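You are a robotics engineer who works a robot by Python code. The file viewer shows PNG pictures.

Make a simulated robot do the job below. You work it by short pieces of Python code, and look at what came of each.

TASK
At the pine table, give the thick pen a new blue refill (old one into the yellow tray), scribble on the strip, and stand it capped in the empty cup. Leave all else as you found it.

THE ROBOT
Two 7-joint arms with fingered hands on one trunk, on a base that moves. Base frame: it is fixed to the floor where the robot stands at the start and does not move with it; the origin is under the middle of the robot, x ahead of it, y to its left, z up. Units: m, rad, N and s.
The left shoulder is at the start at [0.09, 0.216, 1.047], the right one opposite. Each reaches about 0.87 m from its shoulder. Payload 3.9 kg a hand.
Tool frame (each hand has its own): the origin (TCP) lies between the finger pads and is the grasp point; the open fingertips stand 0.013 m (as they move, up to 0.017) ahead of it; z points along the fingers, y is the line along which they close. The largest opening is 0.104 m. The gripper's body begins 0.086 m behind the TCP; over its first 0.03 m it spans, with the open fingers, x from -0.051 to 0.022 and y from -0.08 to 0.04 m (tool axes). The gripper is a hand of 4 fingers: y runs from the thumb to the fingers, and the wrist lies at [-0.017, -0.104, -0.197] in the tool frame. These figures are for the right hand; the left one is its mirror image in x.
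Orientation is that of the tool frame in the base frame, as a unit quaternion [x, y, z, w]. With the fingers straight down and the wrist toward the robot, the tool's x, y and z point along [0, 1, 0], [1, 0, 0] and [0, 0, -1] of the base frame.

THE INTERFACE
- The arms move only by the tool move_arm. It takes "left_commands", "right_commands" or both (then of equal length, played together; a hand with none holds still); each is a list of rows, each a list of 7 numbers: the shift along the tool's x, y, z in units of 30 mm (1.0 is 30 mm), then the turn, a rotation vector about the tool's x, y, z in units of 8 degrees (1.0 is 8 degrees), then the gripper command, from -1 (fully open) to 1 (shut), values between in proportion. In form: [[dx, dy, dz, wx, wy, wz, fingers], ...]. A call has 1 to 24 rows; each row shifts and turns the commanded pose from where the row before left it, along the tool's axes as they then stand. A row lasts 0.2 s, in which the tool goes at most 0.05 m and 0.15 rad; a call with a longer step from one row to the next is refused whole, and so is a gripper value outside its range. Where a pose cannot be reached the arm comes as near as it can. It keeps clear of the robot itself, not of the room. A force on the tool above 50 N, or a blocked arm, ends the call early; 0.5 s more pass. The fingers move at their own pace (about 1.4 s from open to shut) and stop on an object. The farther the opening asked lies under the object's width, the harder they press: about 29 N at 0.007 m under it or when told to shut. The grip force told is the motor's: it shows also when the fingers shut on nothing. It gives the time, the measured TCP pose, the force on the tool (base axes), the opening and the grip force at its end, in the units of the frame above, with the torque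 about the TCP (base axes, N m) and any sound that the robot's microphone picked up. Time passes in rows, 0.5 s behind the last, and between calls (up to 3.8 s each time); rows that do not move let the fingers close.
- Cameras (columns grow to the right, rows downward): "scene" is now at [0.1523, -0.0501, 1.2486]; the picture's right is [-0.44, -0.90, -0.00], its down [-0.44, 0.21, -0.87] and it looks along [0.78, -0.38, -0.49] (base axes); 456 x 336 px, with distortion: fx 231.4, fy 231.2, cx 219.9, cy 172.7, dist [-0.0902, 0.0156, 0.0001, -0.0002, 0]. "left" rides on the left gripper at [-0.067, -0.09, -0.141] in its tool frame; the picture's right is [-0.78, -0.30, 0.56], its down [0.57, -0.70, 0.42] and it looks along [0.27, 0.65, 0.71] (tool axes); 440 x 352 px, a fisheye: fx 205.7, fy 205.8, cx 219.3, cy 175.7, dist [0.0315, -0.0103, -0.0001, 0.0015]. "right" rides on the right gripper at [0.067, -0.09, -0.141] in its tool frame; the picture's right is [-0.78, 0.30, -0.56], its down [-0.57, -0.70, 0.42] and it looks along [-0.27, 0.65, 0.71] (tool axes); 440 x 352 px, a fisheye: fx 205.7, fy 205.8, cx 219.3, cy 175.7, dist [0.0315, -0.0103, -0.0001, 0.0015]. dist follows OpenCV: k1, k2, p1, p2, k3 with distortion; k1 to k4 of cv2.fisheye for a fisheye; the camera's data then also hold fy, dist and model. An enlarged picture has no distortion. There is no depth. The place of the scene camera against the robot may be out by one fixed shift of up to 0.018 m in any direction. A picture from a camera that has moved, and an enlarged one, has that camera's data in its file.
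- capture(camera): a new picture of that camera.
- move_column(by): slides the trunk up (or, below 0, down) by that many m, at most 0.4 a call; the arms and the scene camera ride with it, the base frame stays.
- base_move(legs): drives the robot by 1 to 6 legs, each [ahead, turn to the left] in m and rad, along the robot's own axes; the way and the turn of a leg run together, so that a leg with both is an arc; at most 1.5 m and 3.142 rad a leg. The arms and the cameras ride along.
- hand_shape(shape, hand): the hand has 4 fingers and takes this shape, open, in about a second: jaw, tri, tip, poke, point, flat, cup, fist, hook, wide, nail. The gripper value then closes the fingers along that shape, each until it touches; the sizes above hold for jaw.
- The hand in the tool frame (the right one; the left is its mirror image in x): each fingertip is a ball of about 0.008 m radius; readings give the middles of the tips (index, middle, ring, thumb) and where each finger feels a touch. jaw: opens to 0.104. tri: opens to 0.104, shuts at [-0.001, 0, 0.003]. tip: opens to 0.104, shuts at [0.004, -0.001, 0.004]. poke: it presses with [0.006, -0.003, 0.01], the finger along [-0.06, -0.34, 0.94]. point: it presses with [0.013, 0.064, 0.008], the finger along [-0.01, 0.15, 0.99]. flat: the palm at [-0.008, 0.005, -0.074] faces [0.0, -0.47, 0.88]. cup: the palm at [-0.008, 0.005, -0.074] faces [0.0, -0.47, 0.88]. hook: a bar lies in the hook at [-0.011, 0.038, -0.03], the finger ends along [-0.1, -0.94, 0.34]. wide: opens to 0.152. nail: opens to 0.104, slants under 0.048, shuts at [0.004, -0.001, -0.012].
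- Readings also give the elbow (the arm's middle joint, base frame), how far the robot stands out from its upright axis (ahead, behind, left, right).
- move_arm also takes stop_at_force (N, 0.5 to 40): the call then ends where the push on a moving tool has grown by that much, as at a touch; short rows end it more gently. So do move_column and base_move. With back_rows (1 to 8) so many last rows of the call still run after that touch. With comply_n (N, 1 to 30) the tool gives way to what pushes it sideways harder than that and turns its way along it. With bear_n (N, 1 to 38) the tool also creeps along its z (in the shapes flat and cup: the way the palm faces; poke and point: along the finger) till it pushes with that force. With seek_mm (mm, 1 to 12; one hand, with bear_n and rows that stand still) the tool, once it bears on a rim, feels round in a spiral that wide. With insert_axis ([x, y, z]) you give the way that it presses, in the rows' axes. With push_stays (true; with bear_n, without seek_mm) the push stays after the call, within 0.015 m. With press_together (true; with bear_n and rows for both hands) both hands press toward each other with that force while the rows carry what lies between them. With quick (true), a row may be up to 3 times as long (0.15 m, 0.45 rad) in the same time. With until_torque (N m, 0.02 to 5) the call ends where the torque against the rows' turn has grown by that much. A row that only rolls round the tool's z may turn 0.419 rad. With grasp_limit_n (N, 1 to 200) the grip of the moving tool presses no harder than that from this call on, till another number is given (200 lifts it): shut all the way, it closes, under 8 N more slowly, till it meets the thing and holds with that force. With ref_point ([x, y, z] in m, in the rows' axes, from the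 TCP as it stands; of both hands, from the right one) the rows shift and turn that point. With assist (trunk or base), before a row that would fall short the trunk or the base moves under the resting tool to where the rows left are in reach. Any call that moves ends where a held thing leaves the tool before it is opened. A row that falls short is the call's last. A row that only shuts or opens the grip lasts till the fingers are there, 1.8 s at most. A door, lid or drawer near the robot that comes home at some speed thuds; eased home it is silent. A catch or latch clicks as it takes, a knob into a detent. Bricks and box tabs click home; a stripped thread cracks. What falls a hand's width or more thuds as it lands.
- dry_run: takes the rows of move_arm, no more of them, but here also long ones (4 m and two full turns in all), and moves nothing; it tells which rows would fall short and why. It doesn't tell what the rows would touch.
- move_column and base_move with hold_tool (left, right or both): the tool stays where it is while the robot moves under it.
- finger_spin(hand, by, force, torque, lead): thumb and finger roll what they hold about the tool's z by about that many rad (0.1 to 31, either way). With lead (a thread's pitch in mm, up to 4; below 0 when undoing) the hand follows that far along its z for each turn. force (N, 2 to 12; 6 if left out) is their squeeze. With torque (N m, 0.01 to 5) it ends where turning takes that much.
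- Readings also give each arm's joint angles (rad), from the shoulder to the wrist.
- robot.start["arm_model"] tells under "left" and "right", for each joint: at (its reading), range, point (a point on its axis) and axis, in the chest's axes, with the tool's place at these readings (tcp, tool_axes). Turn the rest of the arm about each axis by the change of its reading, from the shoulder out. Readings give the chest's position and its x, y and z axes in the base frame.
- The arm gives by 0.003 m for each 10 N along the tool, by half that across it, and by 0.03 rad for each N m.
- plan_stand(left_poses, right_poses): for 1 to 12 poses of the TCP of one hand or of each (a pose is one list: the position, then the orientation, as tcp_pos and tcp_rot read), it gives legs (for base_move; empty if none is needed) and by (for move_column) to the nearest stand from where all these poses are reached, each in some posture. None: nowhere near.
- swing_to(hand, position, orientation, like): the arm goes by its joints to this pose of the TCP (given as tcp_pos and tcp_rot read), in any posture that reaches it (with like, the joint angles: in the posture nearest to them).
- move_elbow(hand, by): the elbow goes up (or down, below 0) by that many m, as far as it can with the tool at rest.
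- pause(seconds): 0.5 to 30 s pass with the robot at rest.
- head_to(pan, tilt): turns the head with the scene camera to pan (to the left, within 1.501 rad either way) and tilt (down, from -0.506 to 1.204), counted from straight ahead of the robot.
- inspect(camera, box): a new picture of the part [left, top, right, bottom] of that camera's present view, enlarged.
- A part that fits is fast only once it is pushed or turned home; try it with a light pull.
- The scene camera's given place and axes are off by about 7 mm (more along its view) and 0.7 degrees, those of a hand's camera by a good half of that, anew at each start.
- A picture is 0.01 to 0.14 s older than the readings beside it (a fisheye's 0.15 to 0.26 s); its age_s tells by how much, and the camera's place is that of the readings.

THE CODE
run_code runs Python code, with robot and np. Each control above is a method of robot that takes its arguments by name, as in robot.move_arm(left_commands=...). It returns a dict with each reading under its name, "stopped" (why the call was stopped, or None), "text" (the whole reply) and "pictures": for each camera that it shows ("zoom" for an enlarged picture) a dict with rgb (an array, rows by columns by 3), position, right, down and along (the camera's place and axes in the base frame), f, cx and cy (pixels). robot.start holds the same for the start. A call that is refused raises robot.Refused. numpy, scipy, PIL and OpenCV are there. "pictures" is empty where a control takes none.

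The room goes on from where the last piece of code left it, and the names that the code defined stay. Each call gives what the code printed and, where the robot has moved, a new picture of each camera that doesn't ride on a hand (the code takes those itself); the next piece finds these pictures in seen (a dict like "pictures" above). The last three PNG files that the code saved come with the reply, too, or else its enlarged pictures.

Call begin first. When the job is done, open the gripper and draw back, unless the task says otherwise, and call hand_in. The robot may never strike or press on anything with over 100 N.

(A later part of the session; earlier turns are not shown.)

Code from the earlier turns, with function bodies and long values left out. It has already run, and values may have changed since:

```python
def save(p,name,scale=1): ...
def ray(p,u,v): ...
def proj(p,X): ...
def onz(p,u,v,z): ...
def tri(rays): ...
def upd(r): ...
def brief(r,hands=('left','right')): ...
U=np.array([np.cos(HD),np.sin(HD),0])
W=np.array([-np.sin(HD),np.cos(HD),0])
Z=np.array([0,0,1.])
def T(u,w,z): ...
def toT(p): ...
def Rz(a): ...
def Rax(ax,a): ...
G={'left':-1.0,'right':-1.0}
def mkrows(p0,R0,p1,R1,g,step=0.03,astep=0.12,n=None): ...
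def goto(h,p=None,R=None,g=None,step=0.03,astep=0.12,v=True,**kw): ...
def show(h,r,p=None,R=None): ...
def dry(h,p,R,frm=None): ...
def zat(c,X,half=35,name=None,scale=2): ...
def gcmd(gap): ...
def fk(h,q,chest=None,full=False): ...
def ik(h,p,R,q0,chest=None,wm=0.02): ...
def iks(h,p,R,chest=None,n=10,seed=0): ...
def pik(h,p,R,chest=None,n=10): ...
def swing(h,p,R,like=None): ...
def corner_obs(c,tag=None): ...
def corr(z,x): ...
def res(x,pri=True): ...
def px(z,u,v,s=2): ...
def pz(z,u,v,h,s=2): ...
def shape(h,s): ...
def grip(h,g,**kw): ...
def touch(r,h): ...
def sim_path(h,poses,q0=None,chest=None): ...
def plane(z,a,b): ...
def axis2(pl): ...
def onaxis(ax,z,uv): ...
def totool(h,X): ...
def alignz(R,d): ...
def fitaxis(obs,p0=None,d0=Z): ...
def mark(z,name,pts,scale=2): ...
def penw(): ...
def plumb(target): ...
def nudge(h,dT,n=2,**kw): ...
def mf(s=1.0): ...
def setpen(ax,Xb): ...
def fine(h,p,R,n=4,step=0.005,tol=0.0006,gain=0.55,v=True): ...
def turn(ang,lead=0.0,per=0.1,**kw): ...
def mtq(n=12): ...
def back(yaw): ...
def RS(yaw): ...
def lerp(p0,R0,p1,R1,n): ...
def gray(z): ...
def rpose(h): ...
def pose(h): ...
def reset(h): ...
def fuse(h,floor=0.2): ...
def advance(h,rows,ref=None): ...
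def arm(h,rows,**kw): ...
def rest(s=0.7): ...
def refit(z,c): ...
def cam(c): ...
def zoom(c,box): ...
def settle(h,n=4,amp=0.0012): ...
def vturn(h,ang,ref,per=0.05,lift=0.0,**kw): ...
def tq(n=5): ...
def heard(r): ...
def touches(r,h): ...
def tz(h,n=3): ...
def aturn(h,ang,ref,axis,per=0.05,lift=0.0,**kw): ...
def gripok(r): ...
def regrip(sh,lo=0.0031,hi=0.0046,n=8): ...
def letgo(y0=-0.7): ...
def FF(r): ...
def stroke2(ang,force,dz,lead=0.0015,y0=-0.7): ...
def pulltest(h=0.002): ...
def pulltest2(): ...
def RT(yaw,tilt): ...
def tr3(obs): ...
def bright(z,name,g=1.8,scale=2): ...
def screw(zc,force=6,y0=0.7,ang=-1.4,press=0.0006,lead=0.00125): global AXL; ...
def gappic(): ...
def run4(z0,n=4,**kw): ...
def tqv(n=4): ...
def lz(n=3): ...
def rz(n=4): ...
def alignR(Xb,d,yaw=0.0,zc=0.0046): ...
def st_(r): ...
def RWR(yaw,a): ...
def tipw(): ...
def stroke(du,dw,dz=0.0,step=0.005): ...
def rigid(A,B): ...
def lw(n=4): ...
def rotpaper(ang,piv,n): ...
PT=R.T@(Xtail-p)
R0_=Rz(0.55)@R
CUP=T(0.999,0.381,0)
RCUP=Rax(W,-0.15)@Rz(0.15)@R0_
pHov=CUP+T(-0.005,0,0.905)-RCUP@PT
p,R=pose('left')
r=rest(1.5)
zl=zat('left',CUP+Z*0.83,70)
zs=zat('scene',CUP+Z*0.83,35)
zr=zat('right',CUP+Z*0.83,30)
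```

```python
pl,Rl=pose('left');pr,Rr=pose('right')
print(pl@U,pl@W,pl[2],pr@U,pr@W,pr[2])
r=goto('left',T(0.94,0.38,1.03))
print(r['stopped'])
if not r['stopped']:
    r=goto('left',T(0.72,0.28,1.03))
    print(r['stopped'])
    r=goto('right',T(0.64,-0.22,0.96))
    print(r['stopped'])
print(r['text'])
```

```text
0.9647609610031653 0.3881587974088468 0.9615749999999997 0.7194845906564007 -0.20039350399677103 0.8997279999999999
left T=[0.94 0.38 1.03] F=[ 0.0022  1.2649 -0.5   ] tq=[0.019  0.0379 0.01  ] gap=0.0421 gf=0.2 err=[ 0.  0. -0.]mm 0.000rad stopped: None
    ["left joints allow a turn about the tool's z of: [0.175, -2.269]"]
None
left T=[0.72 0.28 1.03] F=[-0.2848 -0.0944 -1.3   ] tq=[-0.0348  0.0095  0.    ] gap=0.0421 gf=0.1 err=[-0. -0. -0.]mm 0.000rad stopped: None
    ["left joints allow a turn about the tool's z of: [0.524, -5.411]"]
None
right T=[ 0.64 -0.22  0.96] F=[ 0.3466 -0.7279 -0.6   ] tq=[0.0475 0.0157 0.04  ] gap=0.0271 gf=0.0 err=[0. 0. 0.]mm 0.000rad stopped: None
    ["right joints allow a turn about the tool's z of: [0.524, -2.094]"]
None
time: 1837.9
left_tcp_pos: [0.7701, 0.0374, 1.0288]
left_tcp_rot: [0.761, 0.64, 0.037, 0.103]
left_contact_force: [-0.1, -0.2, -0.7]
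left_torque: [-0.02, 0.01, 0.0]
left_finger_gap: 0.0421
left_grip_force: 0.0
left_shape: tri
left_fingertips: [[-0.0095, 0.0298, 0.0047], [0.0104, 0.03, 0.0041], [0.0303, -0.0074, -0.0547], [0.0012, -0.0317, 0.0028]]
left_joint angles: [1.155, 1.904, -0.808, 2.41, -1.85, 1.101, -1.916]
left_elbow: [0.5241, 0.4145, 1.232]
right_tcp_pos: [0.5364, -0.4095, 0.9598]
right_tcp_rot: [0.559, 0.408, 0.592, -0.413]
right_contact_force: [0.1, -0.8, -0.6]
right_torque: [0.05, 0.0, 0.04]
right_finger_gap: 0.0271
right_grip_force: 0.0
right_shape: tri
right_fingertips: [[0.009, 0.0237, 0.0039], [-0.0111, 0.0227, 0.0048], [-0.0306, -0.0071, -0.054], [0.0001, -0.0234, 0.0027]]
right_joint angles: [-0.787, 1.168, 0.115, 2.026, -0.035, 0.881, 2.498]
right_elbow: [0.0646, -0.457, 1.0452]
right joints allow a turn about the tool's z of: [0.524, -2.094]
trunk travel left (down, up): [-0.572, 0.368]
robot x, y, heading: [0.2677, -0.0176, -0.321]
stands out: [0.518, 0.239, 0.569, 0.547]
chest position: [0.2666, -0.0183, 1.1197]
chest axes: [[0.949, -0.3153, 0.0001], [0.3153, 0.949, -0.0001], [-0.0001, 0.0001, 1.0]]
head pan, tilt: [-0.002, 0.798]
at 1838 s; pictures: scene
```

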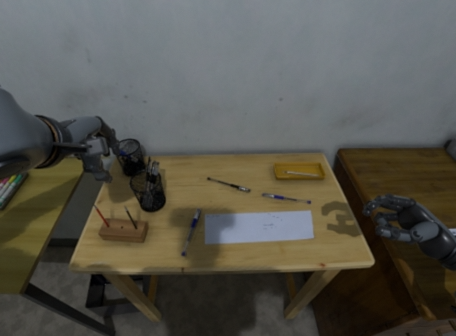

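```python
r=goto('left',T(0.64,0.30,1.05))
r=robot.move_arm(left_commands=[[0,0,0,0,0,0,-1]]*6,right_commands=[[0,0,0,0,0,0,-1]]*6)
G['left']=-1;G['right']=-1
print(r['stopped'],r['left_finger_gap'],r['right_finger_gap'])
robot.pause(seconds=3)
z1=robot.inspect(camera='scene',box=[85,125,185,250])['pictures']['zoom']
z2=robot.inspect(camera='scene',box=[170,150,340,265])['pictures']['zoom']
z3=robot.inspect(camera='scene',box=[105,125,160,180])['pictures']['zoom']
bright(z1,'f1.png',1.6,2);bright(z2,'f2.png',1.4,2);bright(z3,'f3.png',1.8,2)
```

```text
left T=[0.64 0.3  1.05] F=[ 0.8212 -0.5706  0.6   ] tq=[ 0.0347 -0.0412 -0.03  ] gap=0.0423 gf=0.0 err=[-0. -0.  0.]mm 0.000rad stopped: None
    ["left joints allow a turn about the tool's z of: [0.524, -5.411]"]
None 0.1016 0.0987
at 1847 s; pictures: scene, f1.png, f2.png, f3.png
```

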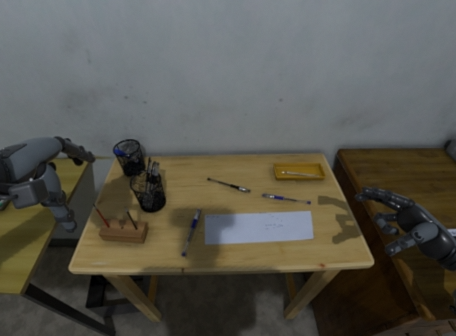

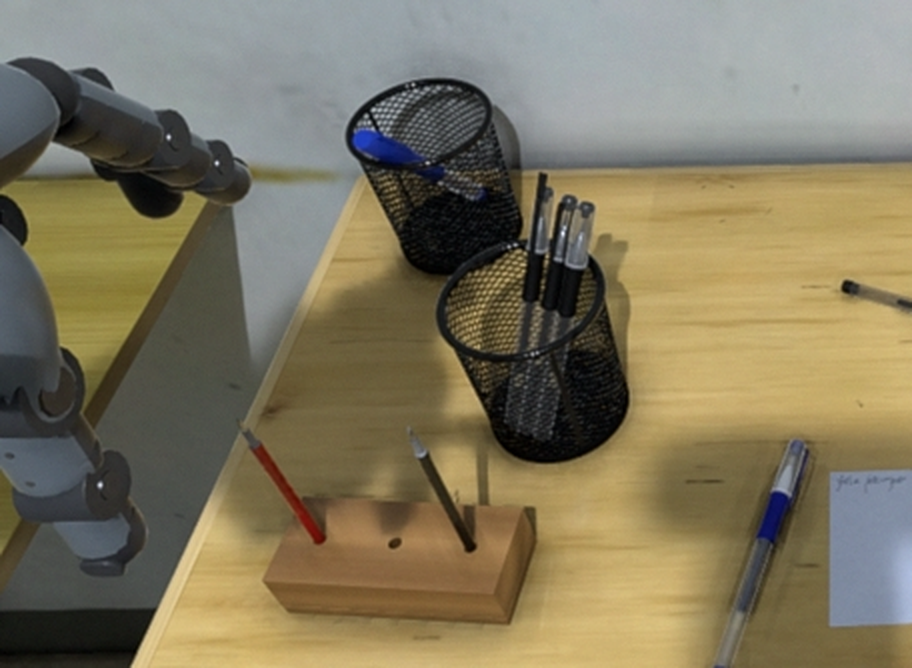

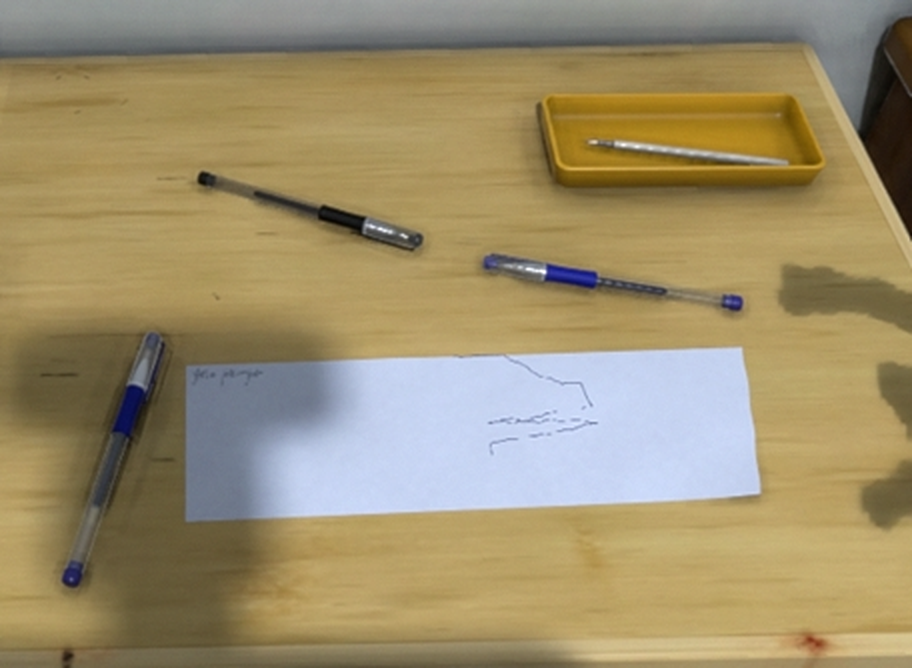

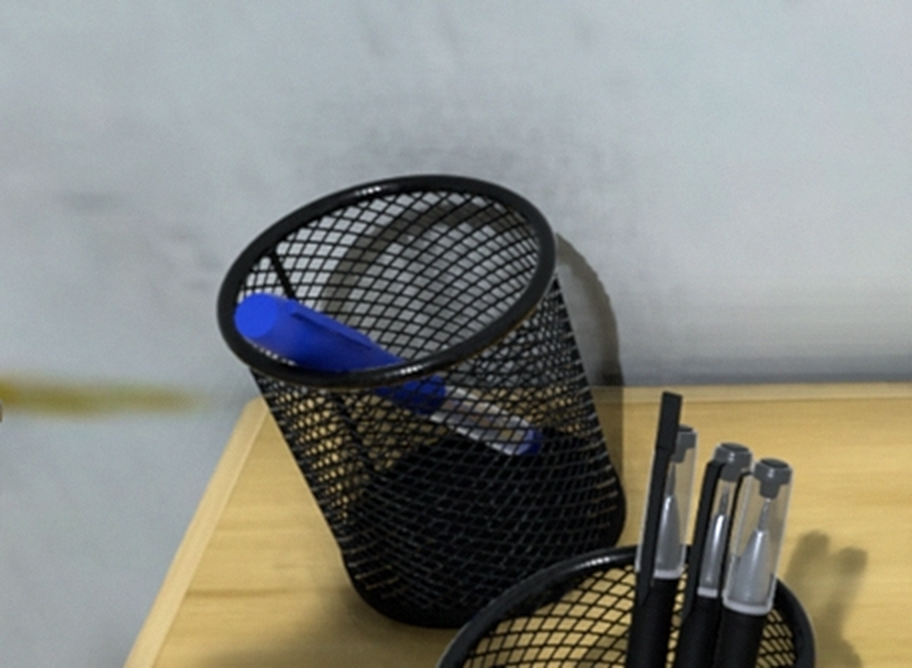

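Request:
hand_in()

```text
Handed in.
```

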